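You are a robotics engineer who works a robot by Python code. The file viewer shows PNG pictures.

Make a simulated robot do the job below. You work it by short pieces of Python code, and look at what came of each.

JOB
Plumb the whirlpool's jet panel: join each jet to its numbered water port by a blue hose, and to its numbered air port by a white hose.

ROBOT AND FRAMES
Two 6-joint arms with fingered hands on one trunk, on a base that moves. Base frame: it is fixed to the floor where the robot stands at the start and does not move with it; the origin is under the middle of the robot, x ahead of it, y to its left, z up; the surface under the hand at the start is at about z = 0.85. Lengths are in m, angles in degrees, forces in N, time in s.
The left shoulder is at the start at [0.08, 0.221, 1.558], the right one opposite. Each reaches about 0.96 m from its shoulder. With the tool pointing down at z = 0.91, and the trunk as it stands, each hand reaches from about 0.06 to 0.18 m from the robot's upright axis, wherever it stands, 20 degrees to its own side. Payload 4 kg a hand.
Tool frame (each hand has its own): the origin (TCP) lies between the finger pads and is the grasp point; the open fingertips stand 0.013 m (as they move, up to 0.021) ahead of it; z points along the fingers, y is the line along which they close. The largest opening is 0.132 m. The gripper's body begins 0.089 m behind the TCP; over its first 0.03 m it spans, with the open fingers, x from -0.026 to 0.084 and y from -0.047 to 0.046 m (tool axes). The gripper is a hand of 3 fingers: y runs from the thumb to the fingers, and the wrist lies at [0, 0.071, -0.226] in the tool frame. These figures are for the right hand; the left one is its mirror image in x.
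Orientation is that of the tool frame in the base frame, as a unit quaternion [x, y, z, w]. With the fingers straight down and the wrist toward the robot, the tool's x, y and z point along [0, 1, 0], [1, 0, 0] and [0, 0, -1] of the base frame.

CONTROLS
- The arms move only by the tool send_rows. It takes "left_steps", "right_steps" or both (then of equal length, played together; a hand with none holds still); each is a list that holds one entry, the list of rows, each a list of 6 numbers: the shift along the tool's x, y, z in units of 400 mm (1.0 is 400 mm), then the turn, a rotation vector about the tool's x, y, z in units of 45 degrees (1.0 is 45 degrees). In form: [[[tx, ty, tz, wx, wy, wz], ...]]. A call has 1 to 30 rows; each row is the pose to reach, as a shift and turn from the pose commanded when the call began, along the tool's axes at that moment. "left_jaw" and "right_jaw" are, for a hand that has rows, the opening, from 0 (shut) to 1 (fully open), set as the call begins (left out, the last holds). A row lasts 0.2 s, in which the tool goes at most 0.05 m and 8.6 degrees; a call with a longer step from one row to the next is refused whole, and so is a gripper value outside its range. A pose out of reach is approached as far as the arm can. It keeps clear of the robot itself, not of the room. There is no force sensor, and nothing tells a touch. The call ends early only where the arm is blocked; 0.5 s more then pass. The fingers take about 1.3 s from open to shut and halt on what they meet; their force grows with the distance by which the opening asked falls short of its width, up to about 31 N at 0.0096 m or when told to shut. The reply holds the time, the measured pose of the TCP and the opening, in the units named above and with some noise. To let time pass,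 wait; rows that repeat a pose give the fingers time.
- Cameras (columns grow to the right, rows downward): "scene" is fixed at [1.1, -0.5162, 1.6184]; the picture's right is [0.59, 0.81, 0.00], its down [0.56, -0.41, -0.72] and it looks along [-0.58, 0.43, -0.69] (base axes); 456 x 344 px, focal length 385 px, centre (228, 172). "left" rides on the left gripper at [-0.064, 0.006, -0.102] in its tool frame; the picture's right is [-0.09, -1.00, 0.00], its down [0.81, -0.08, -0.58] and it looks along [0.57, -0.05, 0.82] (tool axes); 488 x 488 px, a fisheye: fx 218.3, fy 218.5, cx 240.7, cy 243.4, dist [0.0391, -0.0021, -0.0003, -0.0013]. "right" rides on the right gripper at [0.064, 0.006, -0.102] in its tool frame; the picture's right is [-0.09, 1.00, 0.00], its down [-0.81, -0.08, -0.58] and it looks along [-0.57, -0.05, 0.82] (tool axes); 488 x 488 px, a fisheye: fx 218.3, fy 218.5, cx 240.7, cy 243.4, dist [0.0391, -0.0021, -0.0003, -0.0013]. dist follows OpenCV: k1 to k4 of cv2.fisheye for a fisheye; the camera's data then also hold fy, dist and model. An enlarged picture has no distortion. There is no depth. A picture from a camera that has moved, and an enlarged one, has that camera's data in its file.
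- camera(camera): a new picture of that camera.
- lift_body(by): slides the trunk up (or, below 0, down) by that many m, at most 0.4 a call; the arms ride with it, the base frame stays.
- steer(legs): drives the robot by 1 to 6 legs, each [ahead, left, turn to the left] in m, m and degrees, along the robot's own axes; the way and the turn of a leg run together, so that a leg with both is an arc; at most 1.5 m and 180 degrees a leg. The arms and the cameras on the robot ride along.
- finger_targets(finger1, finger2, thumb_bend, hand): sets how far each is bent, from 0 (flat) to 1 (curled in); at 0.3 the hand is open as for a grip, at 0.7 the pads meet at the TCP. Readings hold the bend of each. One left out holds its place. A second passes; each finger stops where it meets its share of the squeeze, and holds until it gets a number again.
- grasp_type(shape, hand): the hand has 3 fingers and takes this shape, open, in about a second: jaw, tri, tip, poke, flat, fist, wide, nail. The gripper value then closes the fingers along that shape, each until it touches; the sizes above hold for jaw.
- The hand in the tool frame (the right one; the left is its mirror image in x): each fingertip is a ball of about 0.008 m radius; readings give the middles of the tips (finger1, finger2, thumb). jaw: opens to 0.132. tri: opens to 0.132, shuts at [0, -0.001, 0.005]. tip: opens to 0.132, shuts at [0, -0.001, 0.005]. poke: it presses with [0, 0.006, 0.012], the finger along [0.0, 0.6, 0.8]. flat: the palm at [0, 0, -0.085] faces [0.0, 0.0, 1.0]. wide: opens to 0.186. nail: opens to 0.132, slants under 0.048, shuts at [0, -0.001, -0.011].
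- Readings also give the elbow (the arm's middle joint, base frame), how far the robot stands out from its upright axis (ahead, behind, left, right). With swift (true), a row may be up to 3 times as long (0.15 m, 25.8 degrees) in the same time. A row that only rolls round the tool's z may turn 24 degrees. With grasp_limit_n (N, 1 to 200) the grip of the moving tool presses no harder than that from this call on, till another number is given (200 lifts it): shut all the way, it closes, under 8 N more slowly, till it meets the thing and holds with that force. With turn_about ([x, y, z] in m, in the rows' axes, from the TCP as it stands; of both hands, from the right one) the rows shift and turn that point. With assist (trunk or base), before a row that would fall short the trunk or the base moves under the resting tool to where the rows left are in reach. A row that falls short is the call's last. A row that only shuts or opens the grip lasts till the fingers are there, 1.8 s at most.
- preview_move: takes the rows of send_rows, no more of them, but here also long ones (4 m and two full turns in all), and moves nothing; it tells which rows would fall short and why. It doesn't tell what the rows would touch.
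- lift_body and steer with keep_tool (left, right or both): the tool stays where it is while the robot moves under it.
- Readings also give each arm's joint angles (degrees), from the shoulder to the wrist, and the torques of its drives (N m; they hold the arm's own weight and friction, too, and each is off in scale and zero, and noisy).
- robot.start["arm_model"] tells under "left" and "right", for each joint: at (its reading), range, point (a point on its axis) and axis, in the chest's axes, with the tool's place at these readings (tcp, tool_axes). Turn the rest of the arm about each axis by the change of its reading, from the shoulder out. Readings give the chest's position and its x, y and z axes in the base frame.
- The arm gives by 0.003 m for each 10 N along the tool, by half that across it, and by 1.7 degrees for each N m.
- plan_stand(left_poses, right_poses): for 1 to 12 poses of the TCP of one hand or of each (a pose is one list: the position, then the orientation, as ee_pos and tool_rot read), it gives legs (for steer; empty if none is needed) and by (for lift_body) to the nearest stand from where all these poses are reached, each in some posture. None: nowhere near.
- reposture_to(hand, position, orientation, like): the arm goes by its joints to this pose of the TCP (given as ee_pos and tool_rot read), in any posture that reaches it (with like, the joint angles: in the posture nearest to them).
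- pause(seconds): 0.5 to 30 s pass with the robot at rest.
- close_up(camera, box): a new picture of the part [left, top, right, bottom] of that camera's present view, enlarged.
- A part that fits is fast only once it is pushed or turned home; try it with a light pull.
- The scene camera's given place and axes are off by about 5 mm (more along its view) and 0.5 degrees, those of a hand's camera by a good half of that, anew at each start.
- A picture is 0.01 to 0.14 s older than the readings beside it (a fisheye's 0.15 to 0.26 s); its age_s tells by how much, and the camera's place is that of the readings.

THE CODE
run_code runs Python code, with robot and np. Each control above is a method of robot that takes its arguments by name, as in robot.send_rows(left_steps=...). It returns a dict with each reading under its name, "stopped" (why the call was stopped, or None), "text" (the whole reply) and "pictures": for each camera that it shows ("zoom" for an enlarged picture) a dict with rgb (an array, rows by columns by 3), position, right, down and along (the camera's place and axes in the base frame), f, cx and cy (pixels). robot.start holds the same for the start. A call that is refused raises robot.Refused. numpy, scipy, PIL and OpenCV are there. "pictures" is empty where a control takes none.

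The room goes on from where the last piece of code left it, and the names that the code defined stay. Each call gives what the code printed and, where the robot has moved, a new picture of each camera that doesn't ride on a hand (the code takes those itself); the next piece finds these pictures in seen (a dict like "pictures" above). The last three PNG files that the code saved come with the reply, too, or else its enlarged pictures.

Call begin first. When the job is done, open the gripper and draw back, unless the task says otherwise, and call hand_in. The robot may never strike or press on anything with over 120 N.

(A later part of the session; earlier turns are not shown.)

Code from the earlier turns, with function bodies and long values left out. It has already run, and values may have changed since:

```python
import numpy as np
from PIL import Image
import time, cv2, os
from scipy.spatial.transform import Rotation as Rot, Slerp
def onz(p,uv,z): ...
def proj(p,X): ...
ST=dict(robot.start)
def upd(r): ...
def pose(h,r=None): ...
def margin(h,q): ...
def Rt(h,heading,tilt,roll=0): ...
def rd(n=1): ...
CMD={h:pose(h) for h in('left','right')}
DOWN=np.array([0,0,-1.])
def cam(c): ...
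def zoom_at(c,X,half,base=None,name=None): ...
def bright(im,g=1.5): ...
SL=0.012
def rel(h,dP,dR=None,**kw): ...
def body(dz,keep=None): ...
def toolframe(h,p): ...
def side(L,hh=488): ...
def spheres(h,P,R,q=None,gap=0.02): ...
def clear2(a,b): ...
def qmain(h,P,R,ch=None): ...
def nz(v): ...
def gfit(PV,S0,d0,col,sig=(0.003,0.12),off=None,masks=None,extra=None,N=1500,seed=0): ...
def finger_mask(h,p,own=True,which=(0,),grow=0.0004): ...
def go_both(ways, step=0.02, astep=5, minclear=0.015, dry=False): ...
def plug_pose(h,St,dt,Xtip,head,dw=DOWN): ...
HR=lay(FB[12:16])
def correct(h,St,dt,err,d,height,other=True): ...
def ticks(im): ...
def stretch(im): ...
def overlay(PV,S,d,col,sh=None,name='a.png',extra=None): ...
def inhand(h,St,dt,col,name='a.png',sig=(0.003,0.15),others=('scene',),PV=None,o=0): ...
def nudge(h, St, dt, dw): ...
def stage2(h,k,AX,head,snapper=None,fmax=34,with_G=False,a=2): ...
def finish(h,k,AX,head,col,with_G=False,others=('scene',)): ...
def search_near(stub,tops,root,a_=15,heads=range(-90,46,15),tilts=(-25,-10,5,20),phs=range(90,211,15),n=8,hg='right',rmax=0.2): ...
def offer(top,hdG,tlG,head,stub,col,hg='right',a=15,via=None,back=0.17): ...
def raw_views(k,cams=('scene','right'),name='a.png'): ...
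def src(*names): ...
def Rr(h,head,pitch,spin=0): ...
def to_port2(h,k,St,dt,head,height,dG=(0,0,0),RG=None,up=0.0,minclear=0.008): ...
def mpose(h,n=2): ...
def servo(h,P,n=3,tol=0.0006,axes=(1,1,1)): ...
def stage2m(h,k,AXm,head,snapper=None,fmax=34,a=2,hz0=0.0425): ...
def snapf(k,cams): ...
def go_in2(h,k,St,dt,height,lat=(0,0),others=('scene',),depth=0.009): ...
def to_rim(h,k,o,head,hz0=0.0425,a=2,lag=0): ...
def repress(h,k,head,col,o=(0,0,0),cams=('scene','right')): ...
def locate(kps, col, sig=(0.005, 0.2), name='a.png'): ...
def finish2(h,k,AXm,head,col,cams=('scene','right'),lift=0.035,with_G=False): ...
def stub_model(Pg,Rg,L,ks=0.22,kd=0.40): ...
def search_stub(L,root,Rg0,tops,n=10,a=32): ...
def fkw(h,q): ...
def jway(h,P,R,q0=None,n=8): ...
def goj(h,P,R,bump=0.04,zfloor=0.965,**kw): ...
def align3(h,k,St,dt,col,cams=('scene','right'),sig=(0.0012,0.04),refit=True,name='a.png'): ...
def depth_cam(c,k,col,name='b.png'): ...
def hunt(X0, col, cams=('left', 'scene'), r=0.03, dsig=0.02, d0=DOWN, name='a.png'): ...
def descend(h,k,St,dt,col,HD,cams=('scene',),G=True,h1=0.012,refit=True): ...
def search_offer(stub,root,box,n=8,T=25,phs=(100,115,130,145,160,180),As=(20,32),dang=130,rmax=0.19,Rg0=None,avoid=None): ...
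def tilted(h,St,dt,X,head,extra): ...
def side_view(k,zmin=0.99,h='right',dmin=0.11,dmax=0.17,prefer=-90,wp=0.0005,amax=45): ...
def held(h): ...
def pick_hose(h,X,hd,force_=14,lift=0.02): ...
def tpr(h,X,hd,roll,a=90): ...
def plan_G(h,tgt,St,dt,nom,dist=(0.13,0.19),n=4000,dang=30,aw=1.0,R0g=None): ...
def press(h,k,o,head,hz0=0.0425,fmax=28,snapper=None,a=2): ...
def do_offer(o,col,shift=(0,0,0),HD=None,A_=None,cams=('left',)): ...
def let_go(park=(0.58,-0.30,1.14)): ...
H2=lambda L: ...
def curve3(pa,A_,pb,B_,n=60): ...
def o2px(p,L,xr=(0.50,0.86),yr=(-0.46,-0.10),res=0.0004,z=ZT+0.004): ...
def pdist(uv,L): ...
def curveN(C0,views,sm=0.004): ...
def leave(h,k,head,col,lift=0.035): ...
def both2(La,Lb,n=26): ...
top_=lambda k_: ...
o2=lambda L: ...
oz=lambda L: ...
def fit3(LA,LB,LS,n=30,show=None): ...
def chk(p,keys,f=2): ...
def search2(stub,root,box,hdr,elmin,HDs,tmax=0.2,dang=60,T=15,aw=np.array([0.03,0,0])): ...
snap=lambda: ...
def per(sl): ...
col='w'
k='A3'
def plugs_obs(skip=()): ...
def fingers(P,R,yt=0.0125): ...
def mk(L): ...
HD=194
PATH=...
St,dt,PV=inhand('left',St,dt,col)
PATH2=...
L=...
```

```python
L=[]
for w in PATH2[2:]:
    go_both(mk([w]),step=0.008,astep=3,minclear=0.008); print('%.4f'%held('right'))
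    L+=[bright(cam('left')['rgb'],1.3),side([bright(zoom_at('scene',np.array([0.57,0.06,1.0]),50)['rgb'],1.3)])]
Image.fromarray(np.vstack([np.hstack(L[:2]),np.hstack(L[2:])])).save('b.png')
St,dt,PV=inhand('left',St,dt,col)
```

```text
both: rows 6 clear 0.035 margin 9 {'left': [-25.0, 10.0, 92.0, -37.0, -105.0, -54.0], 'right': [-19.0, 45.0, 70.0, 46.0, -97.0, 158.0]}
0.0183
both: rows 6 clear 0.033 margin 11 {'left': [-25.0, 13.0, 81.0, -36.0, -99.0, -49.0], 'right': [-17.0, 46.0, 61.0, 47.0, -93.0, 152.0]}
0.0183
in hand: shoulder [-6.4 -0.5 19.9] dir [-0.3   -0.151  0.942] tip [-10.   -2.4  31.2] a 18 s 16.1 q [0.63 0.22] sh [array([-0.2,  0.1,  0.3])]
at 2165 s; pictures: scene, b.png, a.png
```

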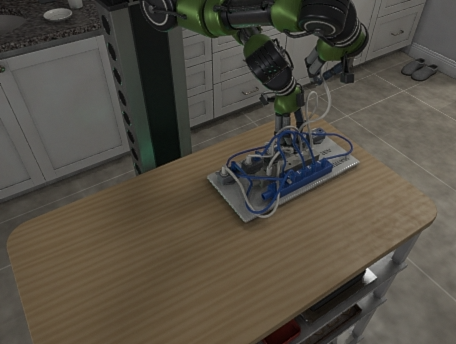

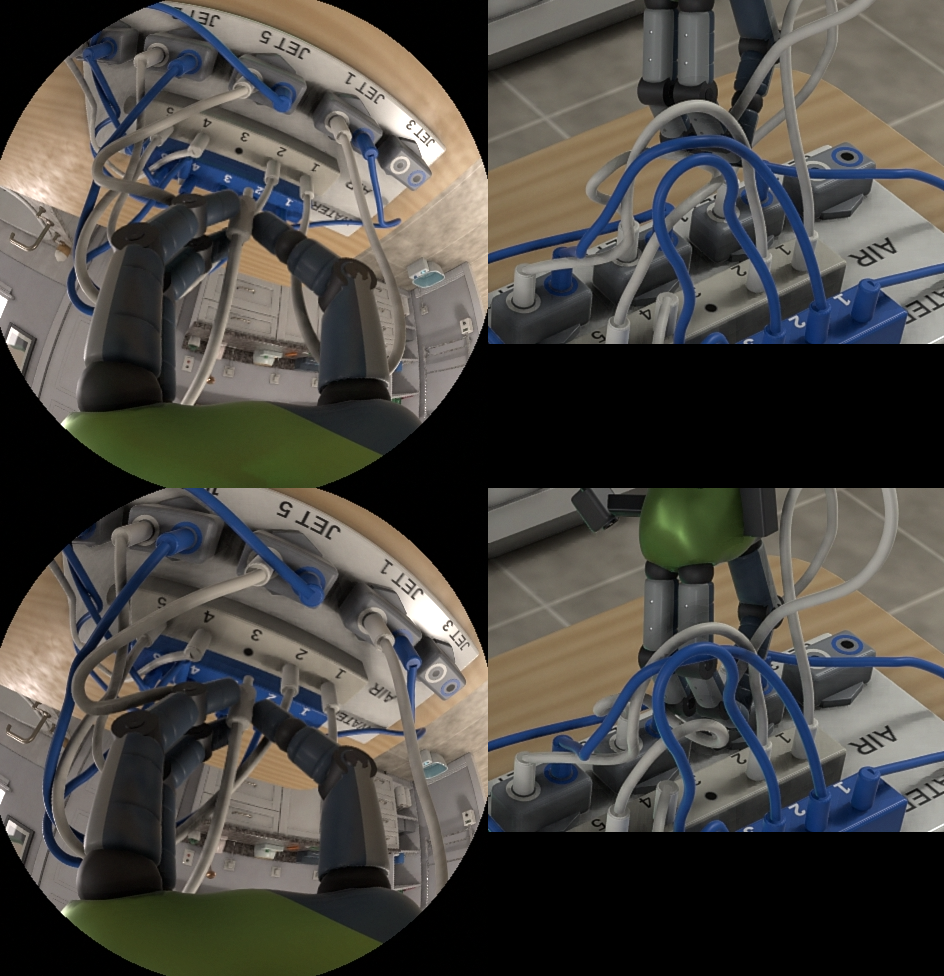

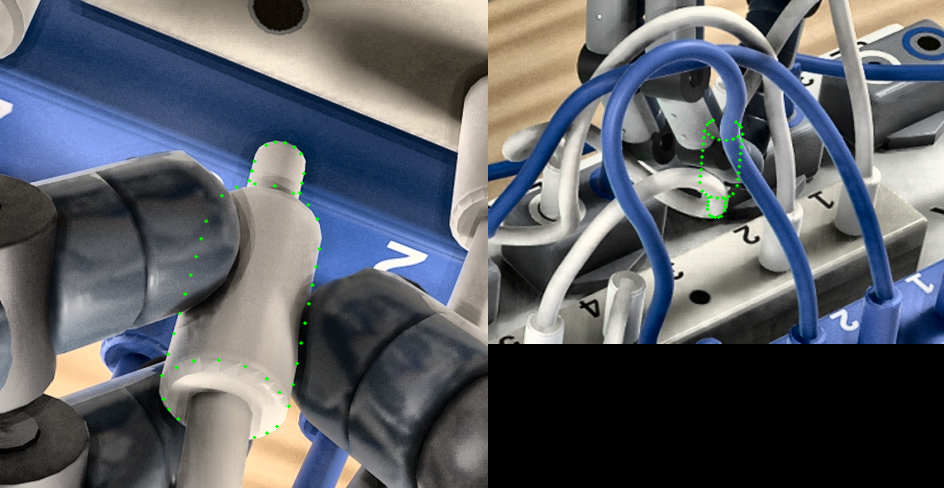

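```python
L=[]
for w in (([0.555,0.09,0.945],HD,[0.047,0.005,0.257],-25,-29),([0.545,0.105,0.985],190,[0.05,0.005,0.257],-25,-24)):
    go_both(mk([w]),step=0.008,astep=3,minclear=0.008); print('%.4f'%held('right'))
    L+=[bright(cam('left')['rgb'],1.3),side([bright(zoom_at('scene',np.array([0.56,0.06,0.99]),45)['rgb'],1.3)])]
Image.fromarray(np.vstack([np.hstack(L[:2]),np.hstack(L[2:])])).save('b.png')
```

```text
both: rows 4 clear 0.024 margin 12 {'left': [-23.0, 11.0, 87.0, -35.0, -103.0, -55.0], 'right': [-19.0, 45.0, 65.0, 46.0, -94.0, 155.0]}
0.0183
both: rows 6 clear 0.025 margin 9 {'left': [-22.0, 9.0, 97.0, -37.0, -106.0, -64.0], 'right': [-22.0, 46.0, 73.0, 42.0, -97.0, 159.0]}
0.0183
at 2168 s; pictures: scene, b.png
```

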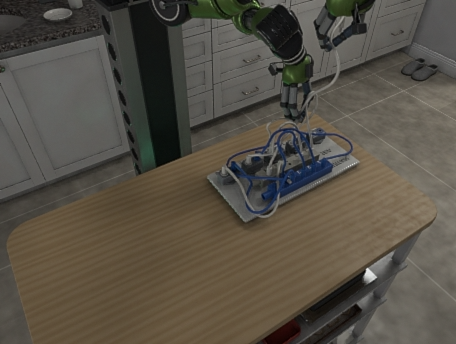

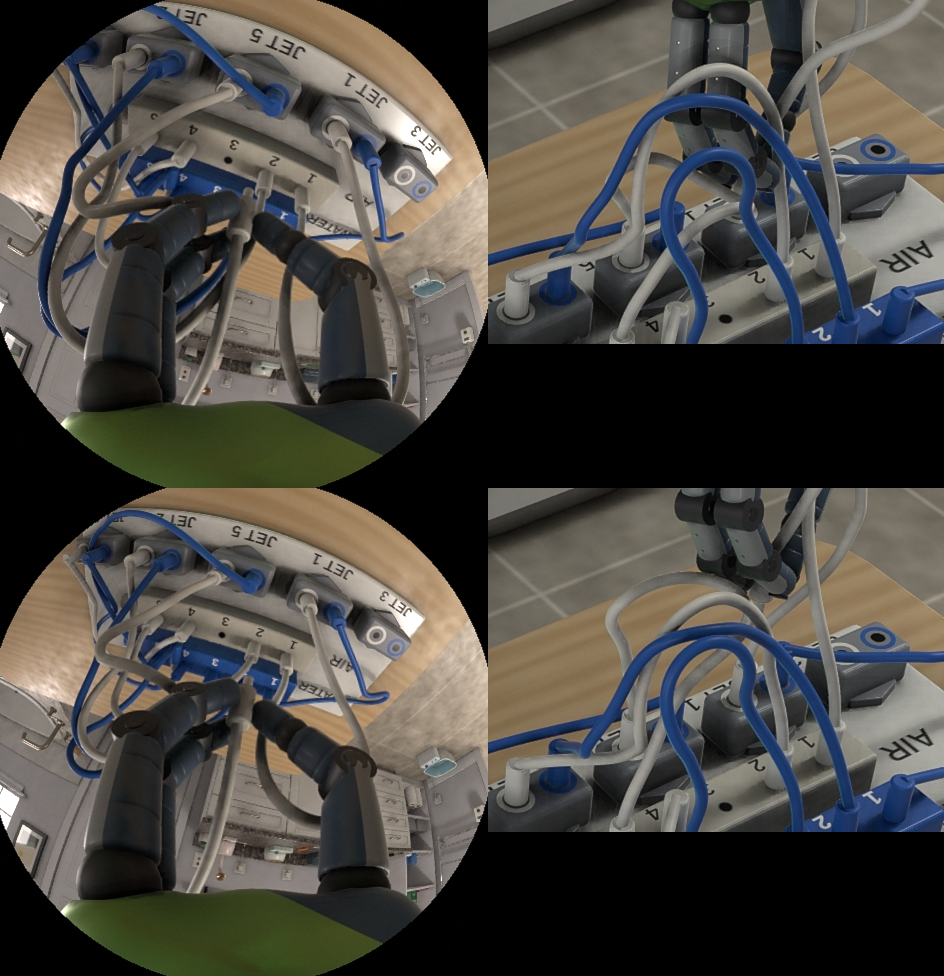

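```python
def mk2(L): return [{'left':tilted('left',St,dt,X,H_,ex),'right':(np.array(X)+dg,Rt('right',gh,gt))} for X,H_,ex,dg,gh,gt in L]
P3=[([0.535,0.10,1.045],180,4,[0.058,0.005,0.252],-25,-17),([0.47,0.092,1.04],178,15,[0.06,0.005,0.25],-22,-14),([0.465,0.09,0.94],180,15,[0.06,0.005,0.25],-22,-22),([0.52,0.087,0.937],183,10,[0.05,0.005,0.253],-25,-26),([0.55,0.08,0.932],190,3,[0.047,0.005,0.256],-25,-29),([0.568,0.072,0.922],HD,0,[0.045,0.005,0.257],-25,-30)]
for i in range(1,len(P3)+1):
    try: go_both(mk2(P3[:i]),step=0.012,astep=4,dry=True,minclear=-1)
    except Exception as e_: print(i,e_); break
for w in mk2(P3): print(per(spheres('left',*w['left'],qmain('left',*w['left']),0.005)))
```

```text
both: rows 6 clear 0.032 margin 9 {'left': [-23.0, 6.0, 110.0, -38.0, -105.0, -75.0], 'right': [-23.0, 48.0, 82.0, 38.0, -102.0, 162.0]}
both: rows 12 clear 0.032 margin 7 {'left': [-31.0, -10.0, 123.0, -43.0, -98.0, -63.0], 'right': [-26.0, 39.0, 98.0, 37.0, -108.0, 164.0]}
both: rows 21 clear 0.032 margin 7 {'left': [-33.0, -12.0, 108.0, -43.0, -88.0, -49.0], 'right': [-24.0, 32.0, 89.0, 42.0, -99.0, 159.0]}
both: rows 26 clear 0.032 margin 7 {'left': [-28.0, -2.0, 98.0, -40.0, -91.0, -55.0], 'right': [-21.0, 39.0, 77.0, 44.0, -95.0, 158.0]}
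both: rows 29 clear 0.032 margin 7 {'left': [-25.0, 8.0, 88.0, -37.0, -98.0, -54.0], 'right': [-18.0, 43.0, 67.0, 46.0, -94.0, 155.0]}
both: rows 31 clear 0.023 margin 7 {'left': [-25.0, 14.0, 79.0, -35.0, -100.0, -51.0], 'right': [-17.0, 46.0, 60.0, 47.0, -93.0, 151.0]}
{'A1': 0.012, 'A2': 0.046, 'A5': 0.026, 'W2': 0.06, 'W3': 0.09}
{'A1': 0.069, 'A2': 0.094, 'A5': 0.051, 'W2': 0.113, 'W3': 0.141}
{'A1': 0.06, 'A2': 0.097, 'A5': 0.048, 'W2': 0.084, 'W3': 0.131}
{'A1': 0.027, 'A2': 0.039, 'A5': 0.011, 'W2': 0.057, 'W3': 0.074}
{'A1': 0.011, 'A2': 0.008, 'A5': -0.005, 'W2': 0.027, 'W3': 0.039}
{'A1': 0.002, 'A2': 0.001, 'A5': -0.018, 'W2': 0.013, 'W3': 0.017}
at 2168 s; pictures: none, as the robot has not moved
```

```python
L=[]
for ws in (P3[:2],P3[2:3]):
    go_both(mk2(ws),step=0.01,astep=3,minclear=0.008); print('%.4f'%held('right'))
    L+=[bright(cam('left')['rgb'],1.3),side([bright(zoom_at('scene',np.array([0.53,0.06,1.0]),50)['rgb'],1.3)])]
Image.fromarray(np.vstack([np.hstack(L[:2]),np.hstack(L[2:])])).save('b.png')
```

```text
both: rows 15 clear 0.031 margin 7 {'left': [-31.0, -10.0, 123.0, -43.0, -98.0, -63.0], 'right': [-26.0, 39.0, 98.0, 37.0, -108.0, 164.0]}
0.0192
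both: rows 11 clear 0.037 margin 8 {'left': [-33.0, -12.0, 108.0, -43.0, -88.0, -50.0], 'right': [-24.0, 32.0, 89.0, 42.0, -99.0, 159.0]}
0.0183
at 2176 s; pictures: scene, b.png
```

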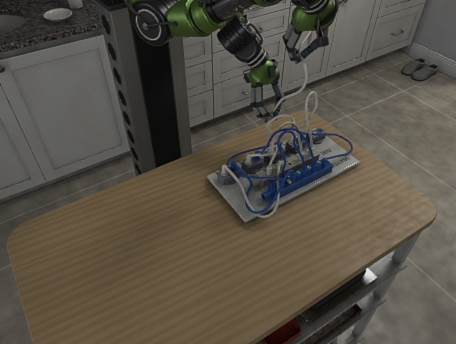

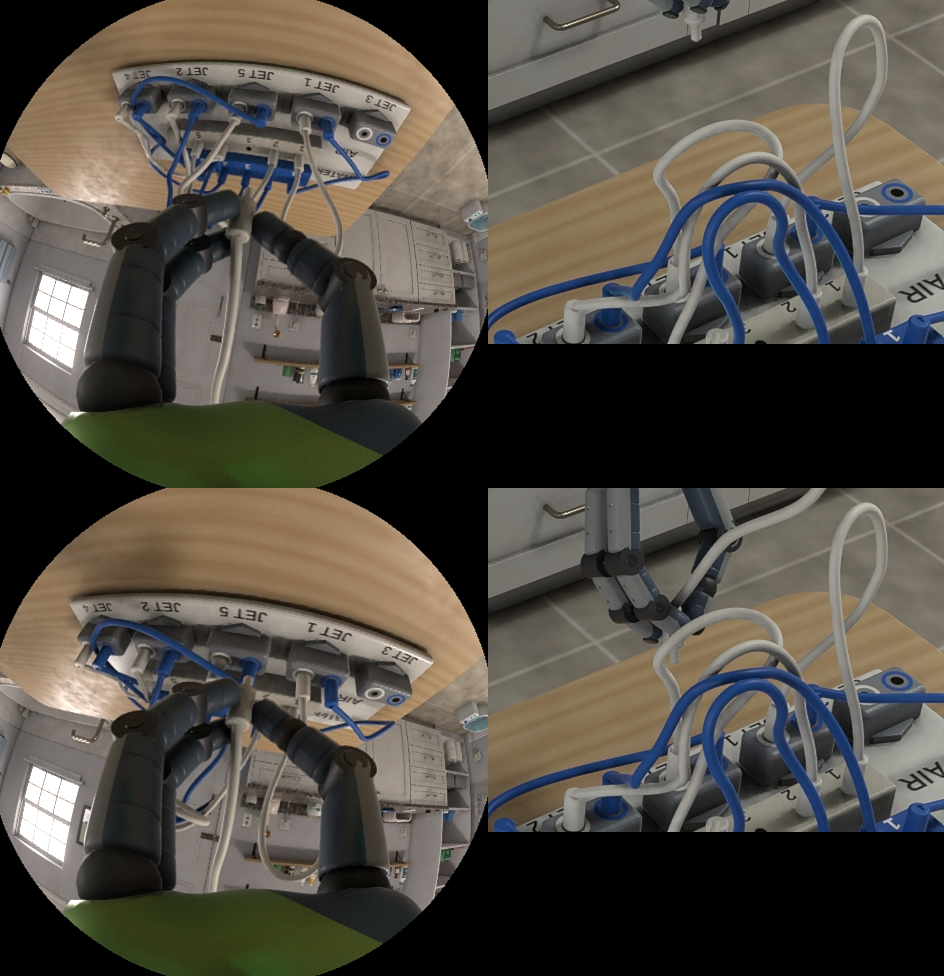

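```python
P3[3]=([0.52,0.094,0.934],183,8,[0.05,0.005,0.253],-25,-26); P3[4]=([0.548,0.086,0.918],190,3,[0.047,0.005,0.256],-25,-29)
P3.insert(4,([0.535,0.092,0.93],186,6,[0.048,0.005,0.255],-25,-28))
L=[]
for ws in (P3[3:4],P3[4:6]):
    go_both(mk2(ws),step=0.008,astep=3,minclear=0.008); print('%.4f'%held('right'))
    L+=[bright(cam('left')['rgb'],1.3),side([bright(zoom_at('scene',np.array([0.56,0.06,0.98]),45)['rgb'],1.3)])]
Image.fromarray(np.vstack([np.hstack(L[:2]),np.hstack(L[2:])])).save('b.png')
```

```text
both: rows 8 clear 0.066 margin 13 {'left': [-26.0, -1.0, 98.0, -39.0, -91.0, -57.0], 'right': [-21.0, 39.0, 76.0, 44.0, -95.0, 158.0]}
0.0183
both: rows 6 clear 0.040 margin 15 {'left': [-25.0, 8.0, 86.0, -37.0, -96.0, -53.0], 'right': [-19.0, 43.0, 65.0, 46.0, -92.0, 153.0]}
0.0183
at 2180 s; pictures: scene, b.png
```

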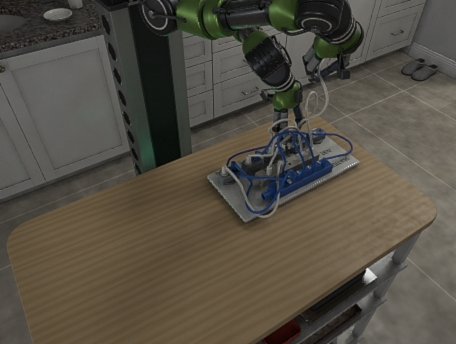

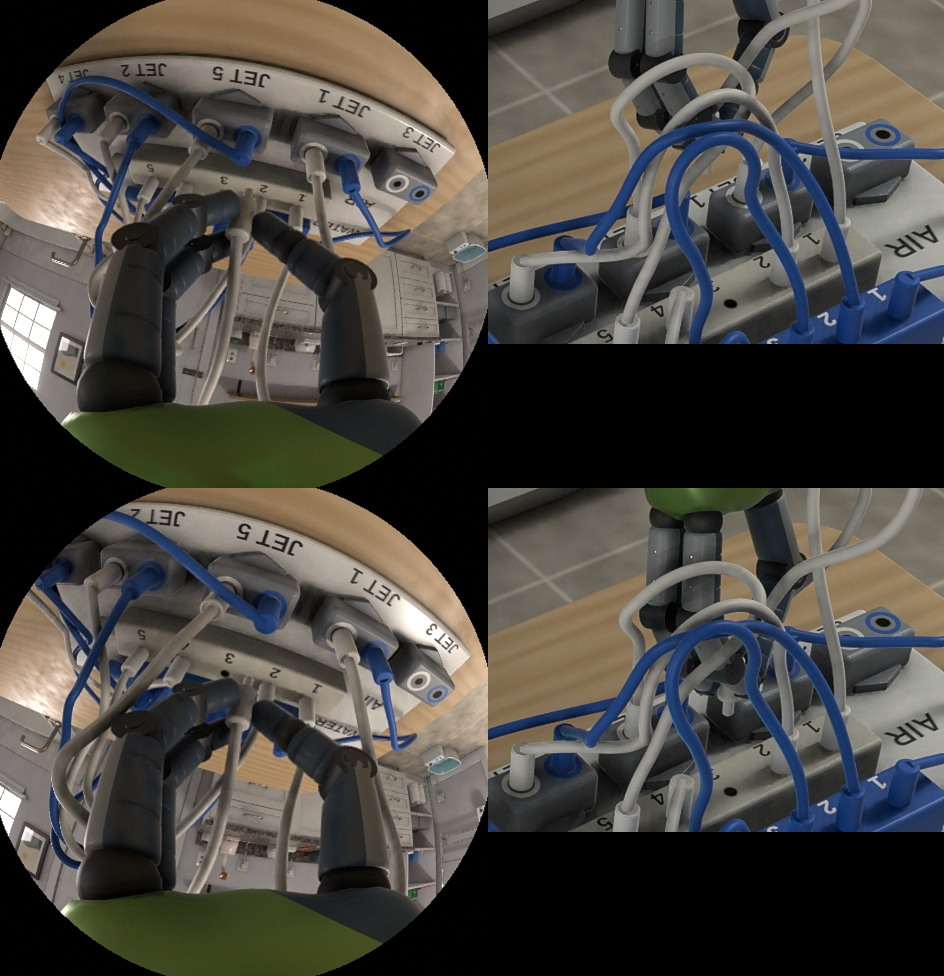

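```python
go_both(mk2([(HR[k]+[-0.002,0.0,0.017],HD,0,[0.047,0.005,0.255],-25,-30)]),step=0.006,astep=2,minclear=0.008); upd(robot.pause(seconds=0.6)); print('%.4f'%held('right'))
St,dt,PV=inhand('left',St,dt,col)
Image.fromarray(side([bright(cam('left')['rgb'],1.3),bright(zoom_at('scene',np.array([0.56,0.06,0.97]),40)['rgb'],1.3)])).save('b.png')
```

```text
both: rows 6 clear 0.024 margin 17 {'left': [-25.0, 15.0, 77.0, -35.0, -98.0, -49.0], 'right': [-17.0, 46.0, 57.0, 47.0, -91.0, 149.0]}
0.0183
in hand: shoulder [-6.1 -0.3 20.3] dir [-0.354 -0.163  0.921] tip [-10.4  -2.3  31.4] a 21 s 16.9 q [0.56 0.3 ] sh [array([-0.7, -0.8,  0.1])]
at 2183 s; pictures: scene, a.png, b.png
```

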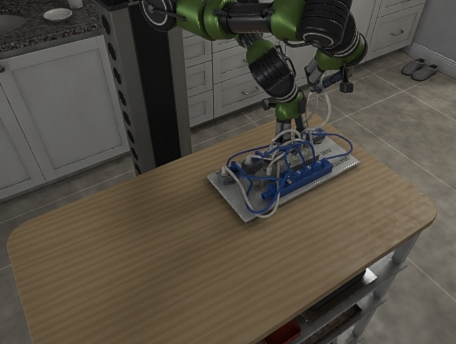

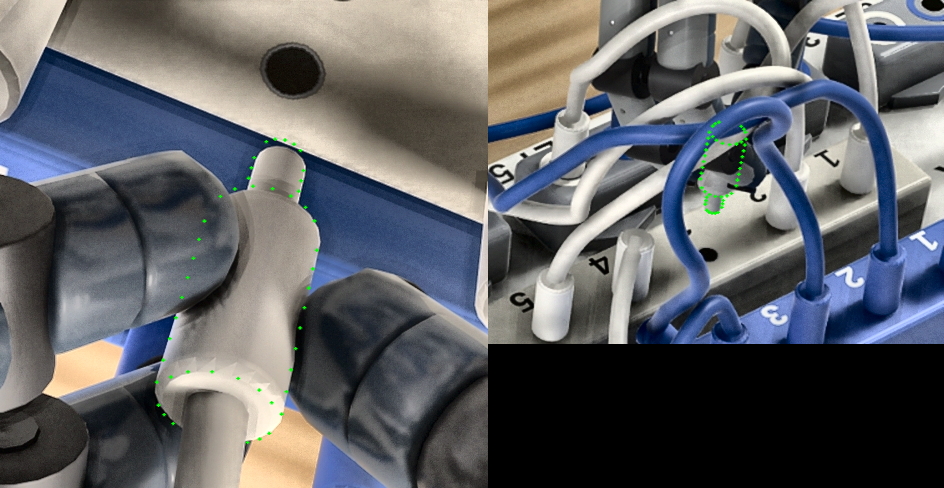

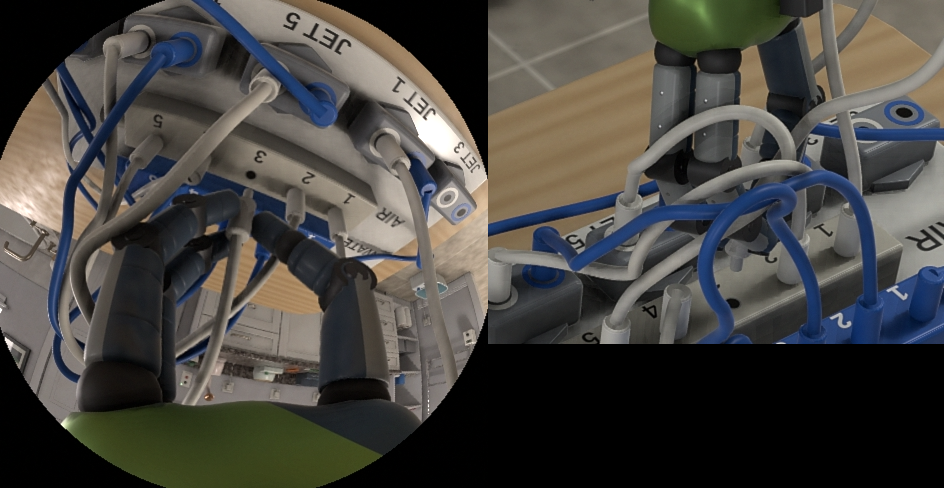

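```python
St,dt=np.array([-0.0064,-0.0005,0.0199]),nz(np.array([-0.3,-0.151,0.942]))
St,dt,PV=inhand('left',St,dt,col,others=(),sig=(0.0012,0.04),name='fit.png')
lag=(CMD['left'][0]-pose('left')[0])*[1,1,0]
tg=plug_pose('left',St,dt,HR[k]+[0.0,0.0,0.010]+lag,HD); go_both([{'left':tg,'right':(CMD['right'][0]+[0.006,0,-0.008],CMD['right'][1])}],step=0.005,astep=2,minclear=0.008)
err,d,PV=align3('left',k,St,dt,col,cams=('scene',),refit=False)
```

```text
in hand: shoulder [-5.7 -0.5 20.1] dir [-0.289 -0.172  0.942] tip [-9.2 -2.5 31.4] a 17 s 16.3 q [0.62] sh []
both: rows 3 clear 0.024 margin 17 {'left': [-24.0, 15.0, 75.0, -33.0, -97.0, -50.0], 'right': [-16.0, 47.0, 54.0, 47.0, -90.0, 148.0]}
[('left', [0.9, 1.5, 0.7], 1, True), ('scene', [0.0, 0.0, 0.0], 0, False)]
tip-hole: kinematic [-0.2  0.1 12.3] fitted [-0.2  0.1 12.3] tilt [0.4 0.5] None
at 2186 s; pictures: scene, fit.png, a.png
```

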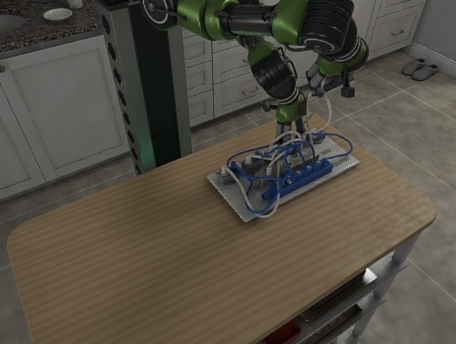

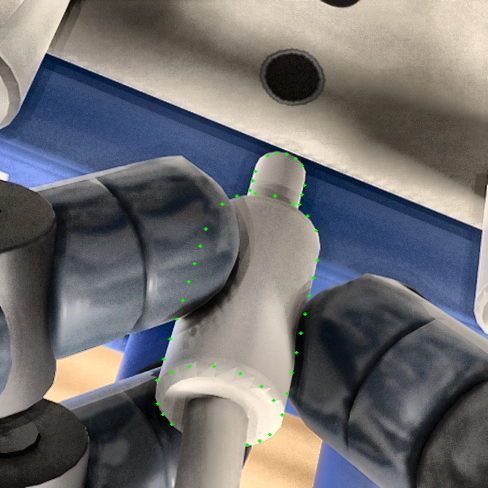

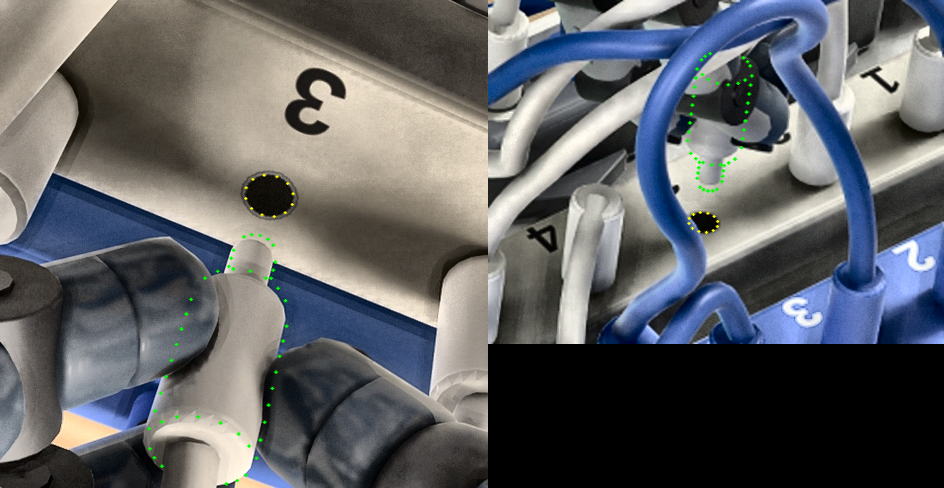

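```python
rel('right',[0.004,0,-0.012],step=0.006)
St,dt,PV=inhand('left',St,dt,col,others=(),sig=(0.0015,0.04),name=None)
err,d,PV=align3('left',k,St,dt,col,cams=('scene',),refit=True,name='c.png')
correct('left',St,dt,err,d,0.003,other=True)
err,d,PV=align3('left',k,St,dt,col,cams=('scene',),refit=True)
Image.fromarray(side([stretch(bright(zoom_at(c,HR[k]+[0,0,0.006],41 if c!='scene' else 12)['rgb'],1.3)) for c in ('left','scene')])).save('b.png')
```

```text
in hand: shoulder [-5.2 -0.1 19.7] dir [-0.259 -0.192  0.947] tip [-8.4 -2.4 31.1] a 15 s 15.9 q [0.58] sh []
[('left', [0.9, 1.5, 0.7], 1, True), ('scene', [0.0, 0.0, 0.0], 0, False)]
tip-hole: kinematic [ 0.6  0.2 12.9] fitted [-0.4  0.2 13.2] tilt [-3.4  1.3] [0.43 0.28]
both: rows 3 clear 0.028 margin 20 {'left': [-24.0, 13.0, 76.0, -33.0, -93.0, -47.0], 'right': [-18.0, 43.0, 59.0, 45.0, -88.0, 147.0]}
[('left', [0.0, 0.0, 0.0], 0, False), ('scene', [0.0, 0.0, 0.0], 0, False)]
tip-hole: kinematic [3.3 1.  4. ] fitted [5.  0.3 3.7] tilt [ 7.3 -1.4] [0.5  0.27]
at 2189 s; pictures: scene, c.png, a.png, b.png
```

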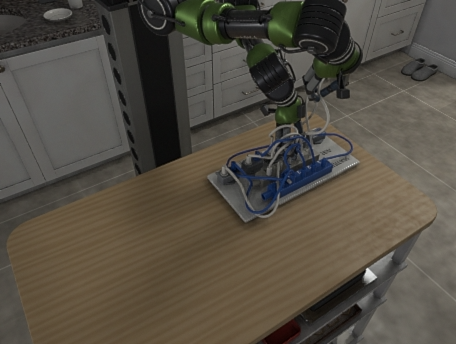

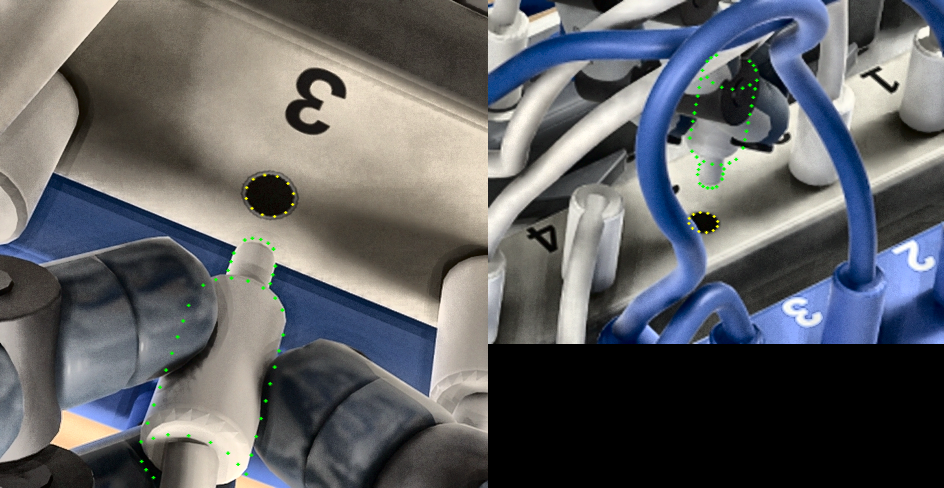

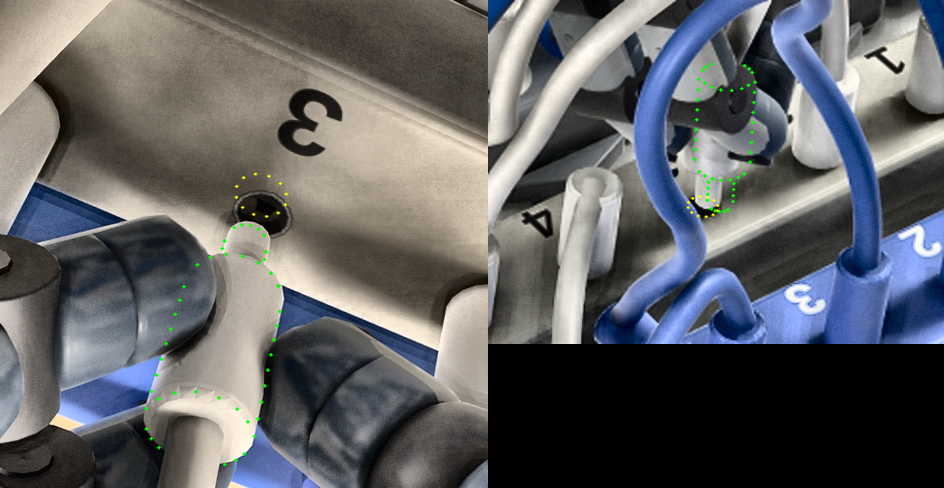

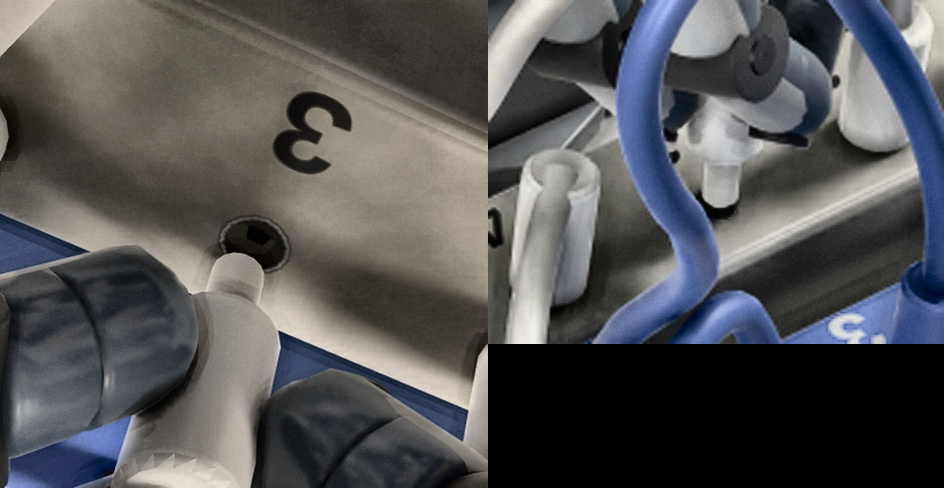

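```python
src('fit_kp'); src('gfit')
rd(); pL=zoom_at('left',HR[k]+[0,0,0.014],52); pS=zoom_at('scene',HR[k]+[0,0,0.010],14)
Image.fromarray(np.hstack([ticks(cv2.resize(stretch(bright(pL['rgb'],1.3)),None,fx=1.5,fy=1.5,interpolation=cv2.INTER_CUBIC)),side([ticks(cv2.resize(stretch(bright(pS['rgb'],1.3)),None,fx=1.5,fy=1.5,interpolation=cv2.INTER_CUBIC))],732)])).save('a.png')
print(proj(pL,HR[k])*1.5,proj(pS,HR[k])*1.5)
```

```text
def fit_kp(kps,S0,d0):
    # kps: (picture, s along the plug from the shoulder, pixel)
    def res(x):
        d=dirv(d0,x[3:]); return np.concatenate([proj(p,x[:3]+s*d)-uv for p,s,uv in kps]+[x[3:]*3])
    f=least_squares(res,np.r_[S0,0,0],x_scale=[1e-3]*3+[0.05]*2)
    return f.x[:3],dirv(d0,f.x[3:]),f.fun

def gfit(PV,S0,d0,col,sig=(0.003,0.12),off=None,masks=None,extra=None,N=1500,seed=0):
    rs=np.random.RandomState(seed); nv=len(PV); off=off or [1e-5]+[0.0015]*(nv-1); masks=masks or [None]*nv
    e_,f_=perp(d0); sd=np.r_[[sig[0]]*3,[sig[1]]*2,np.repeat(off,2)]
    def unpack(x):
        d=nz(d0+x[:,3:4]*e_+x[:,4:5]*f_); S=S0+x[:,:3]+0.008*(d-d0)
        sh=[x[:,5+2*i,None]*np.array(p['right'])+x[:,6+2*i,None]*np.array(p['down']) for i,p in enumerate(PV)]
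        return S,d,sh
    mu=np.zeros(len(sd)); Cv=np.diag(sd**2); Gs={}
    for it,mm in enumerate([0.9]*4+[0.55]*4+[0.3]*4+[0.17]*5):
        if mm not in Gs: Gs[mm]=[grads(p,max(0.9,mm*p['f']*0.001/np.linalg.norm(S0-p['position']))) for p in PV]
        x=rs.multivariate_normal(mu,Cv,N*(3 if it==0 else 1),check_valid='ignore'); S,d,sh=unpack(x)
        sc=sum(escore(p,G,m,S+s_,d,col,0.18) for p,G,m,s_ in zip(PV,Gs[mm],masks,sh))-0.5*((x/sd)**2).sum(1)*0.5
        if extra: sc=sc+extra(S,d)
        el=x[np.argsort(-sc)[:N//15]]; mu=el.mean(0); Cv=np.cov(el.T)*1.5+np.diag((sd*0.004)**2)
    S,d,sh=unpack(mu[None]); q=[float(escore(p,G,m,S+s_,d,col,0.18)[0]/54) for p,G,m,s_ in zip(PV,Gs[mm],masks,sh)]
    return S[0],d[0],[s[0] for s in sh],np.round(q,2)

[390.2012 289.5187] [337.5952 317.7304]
at 2190 s; pictures: scene, a.png
```

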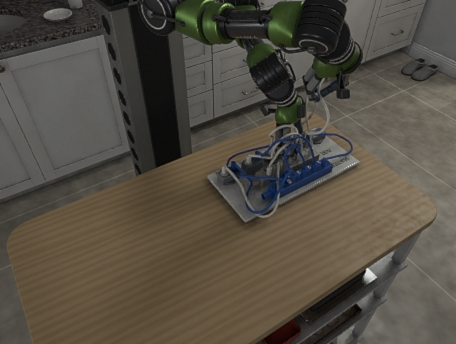

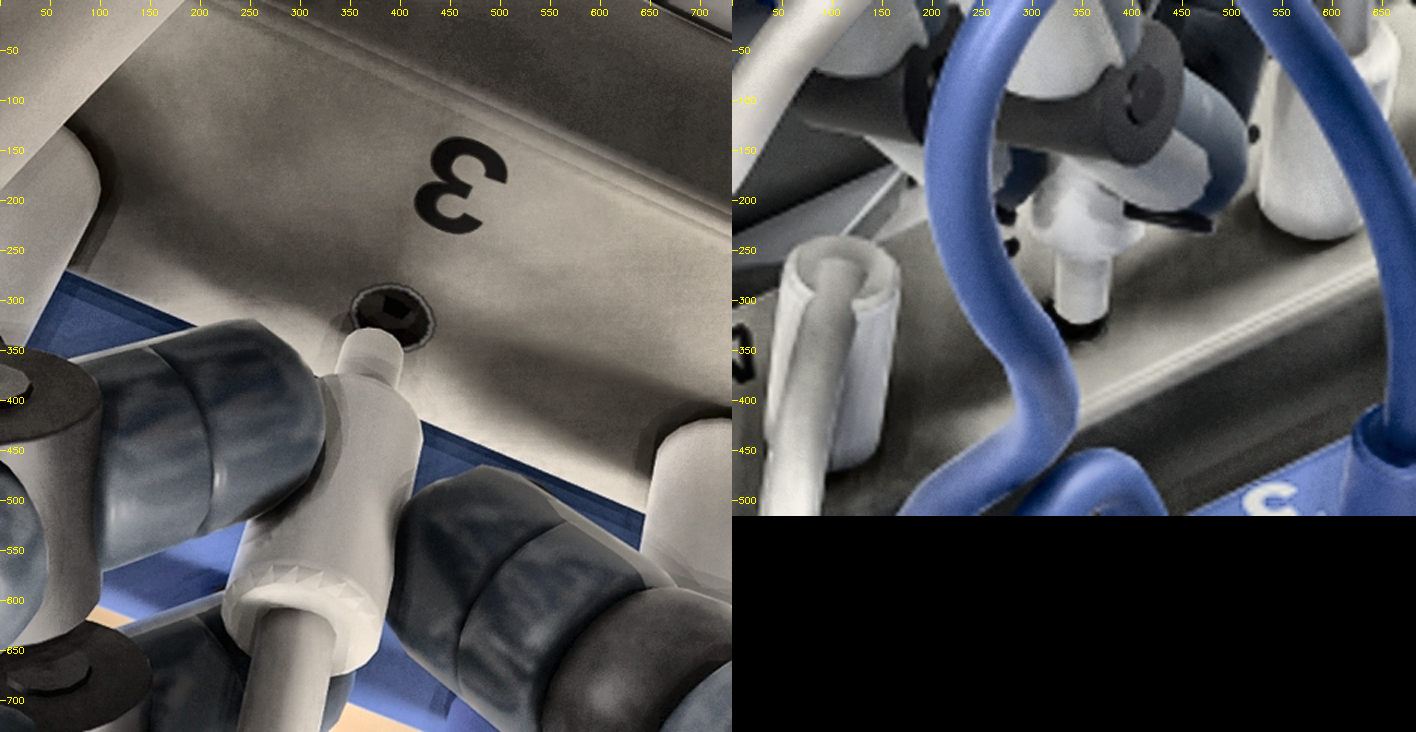

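```python
oL=onz(pL,(393/1.5,317/1.5),HR[k][2])-HR[k]; print(oL)
Pc,Rc=toolframe('left',pL); PV=[dict(pL,position=pL['position']-oL),pS]
mS=np.ones(pS['rgb'].shape[:2],bool); mS[int(190/1.5):int(330/1.5),int(290/1.5):int(392/1.5)]=False
fm=finger_mask('left',pL); print(fm.dtype,fm.mean())
S0=Pc-oL+Rc@St; d0=Rc@dt; print(S0+SL*d0-HR[k],d0)
for sd_ in (0,1):
    S,d,sh,q=gfit(PV,S0,d0,col,(0.002,0.08),off=[0.0003,0.0003],masks=[fm,mS],seed=sd_,N=2500); print(np.round((S+SL*d-HR[k])*1000,1),np.round(np.degrees(d[:2]),1),q)
overlay(PV,S,d,col,None,'a.png'); print('in tool',Rc.T@(S+oL-Pc),Rc.T@d, ST['left_fingertips'])
```

```text
[0.0031 0.0013 0.    ]
uint8 0.12626394114485354
[ 0.0004 -0.0002  0.004 ] [ 0.0845  0.0094 -0.9964]
[ 2.2 -1.   2.9] [ 6.  -1.5] [0.56 0.46]
[ 2.2 -1.   3. ] [ 6.1 -1.5] [0.56 0.46]
in tool [-0.0043  0.0003  0.0214] [-0.2462 -0.1526  0.9571] [[-0.0122, 0.0114, 0.0063], [0.0126, 0.0059, 0.0033], [-0.0001, -0.0103, 0.0037]]
at 2190 s; pictures: a.png
```

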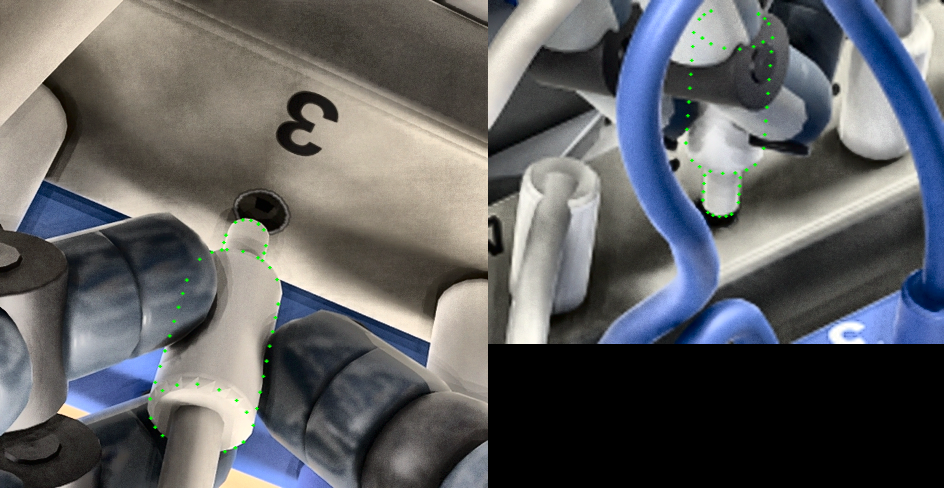

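```python
St,dt=Rc.T@(S+oL-Pc),Rc.T@d; err=S+SL*d-HR[k]
P0,R0=CMD['left']; tip=P0+R0@(St+SL*dt); D=Rot.from_rotvec(np.cross(d,DOWN)).as_matrix(); R=D@R0; tg=(tip-err+[0,0,0.003]-R@(St+SL*dt),R)
go_both([{'left':tg,'right':(CMD['right'][0]+[0.025,0,-0.004],CMD['right'][1])}],step=0.006,astep=2,minclear=0.008); upd(robot.pause(seconds=0.6))
def shots():
    global pL,pS
    rd(); pL=zoom_at('left',HR[k]+[0,0,0.014],52); pS=zoom_at('scene',HR[k]+[0,0,0.010],14)
    Image.fromarray(np.hstack([ticks(cv2.resize(stretch(bright(pL['rgb'],1.3)),None,fx=1.5,fy=1.5,interpolation=cv2.INTER_CUBIC)),side([ticks(cv2.resize(stretch(bright(pS['rgb'],1.3)),None,fx=1.5,fy=1.5,interpolation=cv2.INTER_CUBIC))],732)])).save('a.png')
    print(proj(pL,HR[k])*1.5,proj(pS,HR[k])*1.5)
shots()
```

```text
both: rows 5 clear 0.027 margin 18 {'left': [-24.0, 17.0, 72.0, -32.0, -97.0, -50.0], 'right': [-17.0, 49.0, 49.0, 45.0, -85.0, 143.0]}
[390.1993 295.659 ] [337.5952 317.7304]
at 2193 s; pictures: scene, a.png
```

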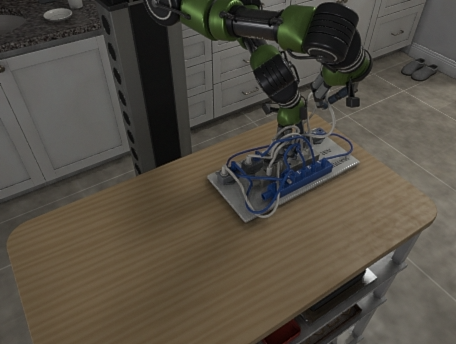

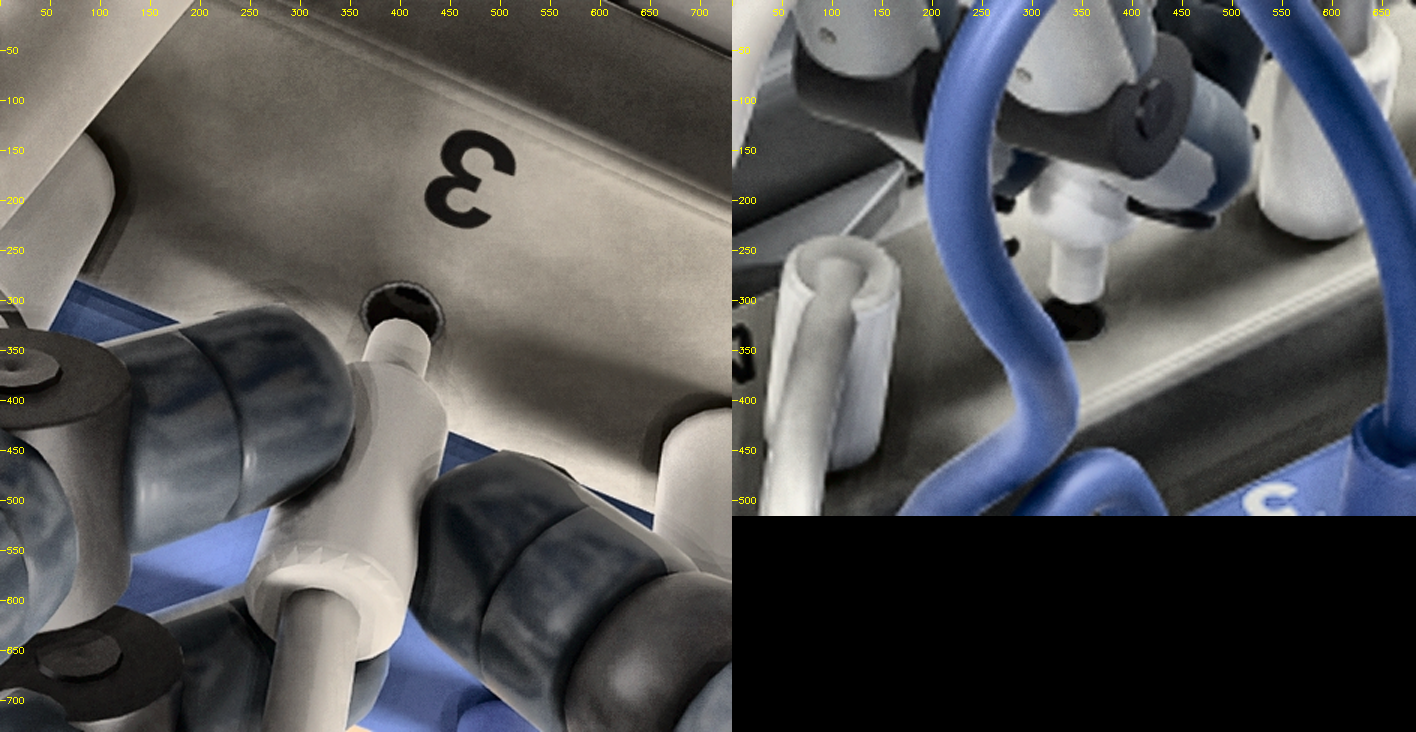

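```python
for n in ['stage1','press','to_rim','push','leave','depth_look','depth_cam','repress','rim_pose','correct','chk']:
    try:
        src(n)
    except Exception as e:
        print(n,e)
shots()
```

```text
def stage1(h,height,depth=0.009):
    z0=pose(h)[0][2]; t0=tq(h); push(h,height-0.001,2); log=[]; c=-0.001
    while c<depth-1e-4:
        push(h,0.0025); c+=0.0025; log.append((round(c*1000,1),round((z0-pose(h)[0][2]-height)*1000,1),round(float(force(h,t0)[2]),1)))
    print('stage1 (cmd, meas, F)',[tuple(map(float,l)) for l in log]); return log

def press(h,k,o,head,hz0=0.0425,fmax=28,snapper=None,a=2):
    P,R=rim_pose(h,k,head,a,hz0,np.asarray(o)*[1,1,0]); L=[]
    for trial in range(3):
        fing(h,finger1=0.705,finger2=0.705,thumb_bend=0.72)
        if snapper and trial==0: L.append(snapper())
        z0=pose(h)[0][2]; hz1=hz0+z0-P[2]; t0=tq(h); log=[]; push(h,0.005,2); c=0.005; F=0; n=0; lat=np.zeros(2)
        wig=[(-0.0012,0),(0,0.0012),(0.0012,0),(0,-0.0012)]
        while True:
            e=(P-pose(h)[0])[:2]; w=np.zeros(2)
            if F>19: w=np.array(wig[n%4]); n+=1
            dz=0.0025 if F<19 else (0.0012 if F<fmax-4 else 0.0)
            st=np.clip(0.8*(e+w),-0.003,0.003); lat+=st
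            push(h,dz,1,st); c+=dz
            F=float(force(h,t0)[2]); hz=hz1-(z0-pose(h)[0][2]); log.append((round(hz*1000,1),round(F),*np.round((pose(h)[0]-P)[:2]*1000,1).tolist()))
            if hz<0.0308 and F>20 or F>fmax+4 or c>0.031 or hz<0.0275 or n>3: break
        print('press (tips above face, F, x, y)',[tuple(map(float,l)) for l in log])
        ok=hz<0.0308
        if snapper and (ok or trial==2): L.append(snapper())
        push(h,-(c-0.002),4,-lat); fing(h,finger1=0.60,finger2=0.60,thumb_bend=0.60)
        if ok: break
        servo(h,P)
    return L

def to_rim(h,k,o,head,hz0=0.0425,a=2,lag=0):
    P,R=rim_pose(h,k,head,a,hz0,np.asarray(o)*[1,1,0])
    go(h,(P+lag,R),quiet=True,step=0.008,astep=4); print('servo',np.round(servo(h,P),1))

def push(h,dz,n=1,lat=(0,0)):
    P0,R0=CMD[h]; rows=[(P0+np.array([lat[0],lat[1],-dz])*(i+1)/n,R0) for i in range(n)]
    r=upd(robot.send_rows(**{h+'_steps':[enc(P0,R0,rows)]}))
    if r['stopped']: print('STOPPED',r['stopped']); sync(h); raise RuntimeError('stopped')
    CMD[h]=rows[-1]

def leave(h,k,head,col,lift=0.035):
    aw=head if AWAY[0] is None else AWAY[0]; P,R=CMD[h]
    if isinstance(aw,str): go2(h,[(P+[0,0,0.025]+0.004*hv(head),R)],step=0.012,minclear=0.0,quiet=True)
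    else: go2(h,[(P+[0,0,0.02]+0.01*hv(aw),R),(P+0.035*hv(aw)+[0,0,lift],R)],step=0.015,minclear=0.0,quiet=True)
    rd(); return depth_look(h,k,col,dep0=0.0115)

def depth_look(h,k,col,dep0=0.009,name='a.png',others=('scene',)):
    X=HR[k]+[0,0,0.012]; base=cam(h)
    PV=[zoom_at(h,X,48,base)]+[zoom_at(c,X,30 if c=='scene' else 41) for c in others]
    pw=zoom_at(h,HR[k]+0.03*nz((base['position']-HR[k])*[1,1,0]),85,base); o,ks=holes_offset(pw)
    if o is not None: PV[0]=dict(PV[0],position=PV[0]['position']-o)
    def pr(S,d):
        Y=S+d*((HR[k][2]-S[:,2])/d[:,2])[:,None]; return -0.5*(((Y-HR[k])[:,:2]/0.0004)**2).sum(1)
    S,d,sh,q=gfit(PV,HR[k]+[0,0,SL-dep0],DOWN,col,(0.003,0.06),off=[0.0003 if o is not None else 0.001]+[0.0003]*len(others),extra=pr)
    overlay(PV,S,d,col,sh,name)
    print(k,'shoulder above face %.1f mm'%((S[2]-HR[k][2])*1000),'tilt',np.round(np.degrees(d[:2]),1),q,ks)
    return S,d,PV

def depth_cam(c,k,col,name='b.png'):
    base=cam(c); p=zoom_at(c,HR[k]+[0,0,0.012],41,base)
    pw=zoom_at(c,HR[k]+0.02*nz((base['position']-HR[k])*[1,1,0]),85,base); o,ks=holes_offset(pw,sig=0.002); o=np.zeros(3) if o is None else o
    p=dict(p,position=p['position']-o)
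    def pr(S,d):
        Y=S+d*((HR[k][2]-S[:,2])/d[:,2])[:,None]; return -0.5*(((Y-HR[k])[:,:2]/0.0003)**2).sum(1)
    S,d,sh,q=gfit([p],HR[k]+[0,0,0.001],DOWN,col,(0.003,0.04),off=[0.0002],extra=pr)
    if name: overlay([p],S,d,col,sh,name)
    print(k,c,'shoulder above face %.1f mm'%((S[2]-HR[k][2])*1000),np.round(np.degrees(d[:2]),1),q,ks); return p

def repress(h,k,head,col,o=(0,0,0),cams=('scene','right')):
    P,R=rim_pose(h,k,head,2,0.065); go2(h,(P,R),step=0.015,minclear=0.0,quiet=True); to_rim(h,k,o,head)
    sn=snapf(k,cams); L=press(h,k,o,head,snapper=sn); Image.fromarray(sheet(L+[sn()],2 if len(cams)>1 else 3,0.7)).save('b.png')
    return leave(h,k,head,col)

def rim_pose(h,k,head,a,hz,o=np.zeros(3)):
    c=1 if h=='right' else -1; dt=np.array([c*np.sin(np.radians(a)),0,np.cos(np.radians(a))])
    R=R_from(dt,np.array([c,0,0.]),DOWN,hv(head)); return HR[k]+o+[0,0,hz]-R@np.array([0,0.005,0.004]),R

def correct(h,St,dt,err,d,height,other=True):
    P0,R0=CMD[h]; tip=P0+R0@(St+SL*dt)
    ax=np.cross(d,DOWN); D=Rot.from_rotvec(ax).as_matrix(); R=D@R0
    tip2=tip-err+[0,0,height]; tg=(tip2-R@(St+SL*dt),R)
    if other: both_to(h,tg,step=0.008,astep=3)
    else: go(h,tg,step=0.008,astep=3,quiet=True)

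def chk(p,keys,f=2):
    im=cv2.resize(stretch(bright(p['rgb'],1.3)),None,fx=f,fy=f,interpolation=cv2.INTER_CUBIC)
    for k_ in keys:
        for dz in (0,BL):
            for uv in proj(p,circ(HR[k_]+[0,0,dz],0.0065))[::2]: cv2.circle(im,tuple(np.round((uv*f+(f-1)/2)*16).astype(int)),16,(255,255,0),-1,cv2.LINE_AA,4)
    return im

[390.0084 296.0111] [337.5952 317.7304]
at 2193 s; pictures: scene, a.png
```

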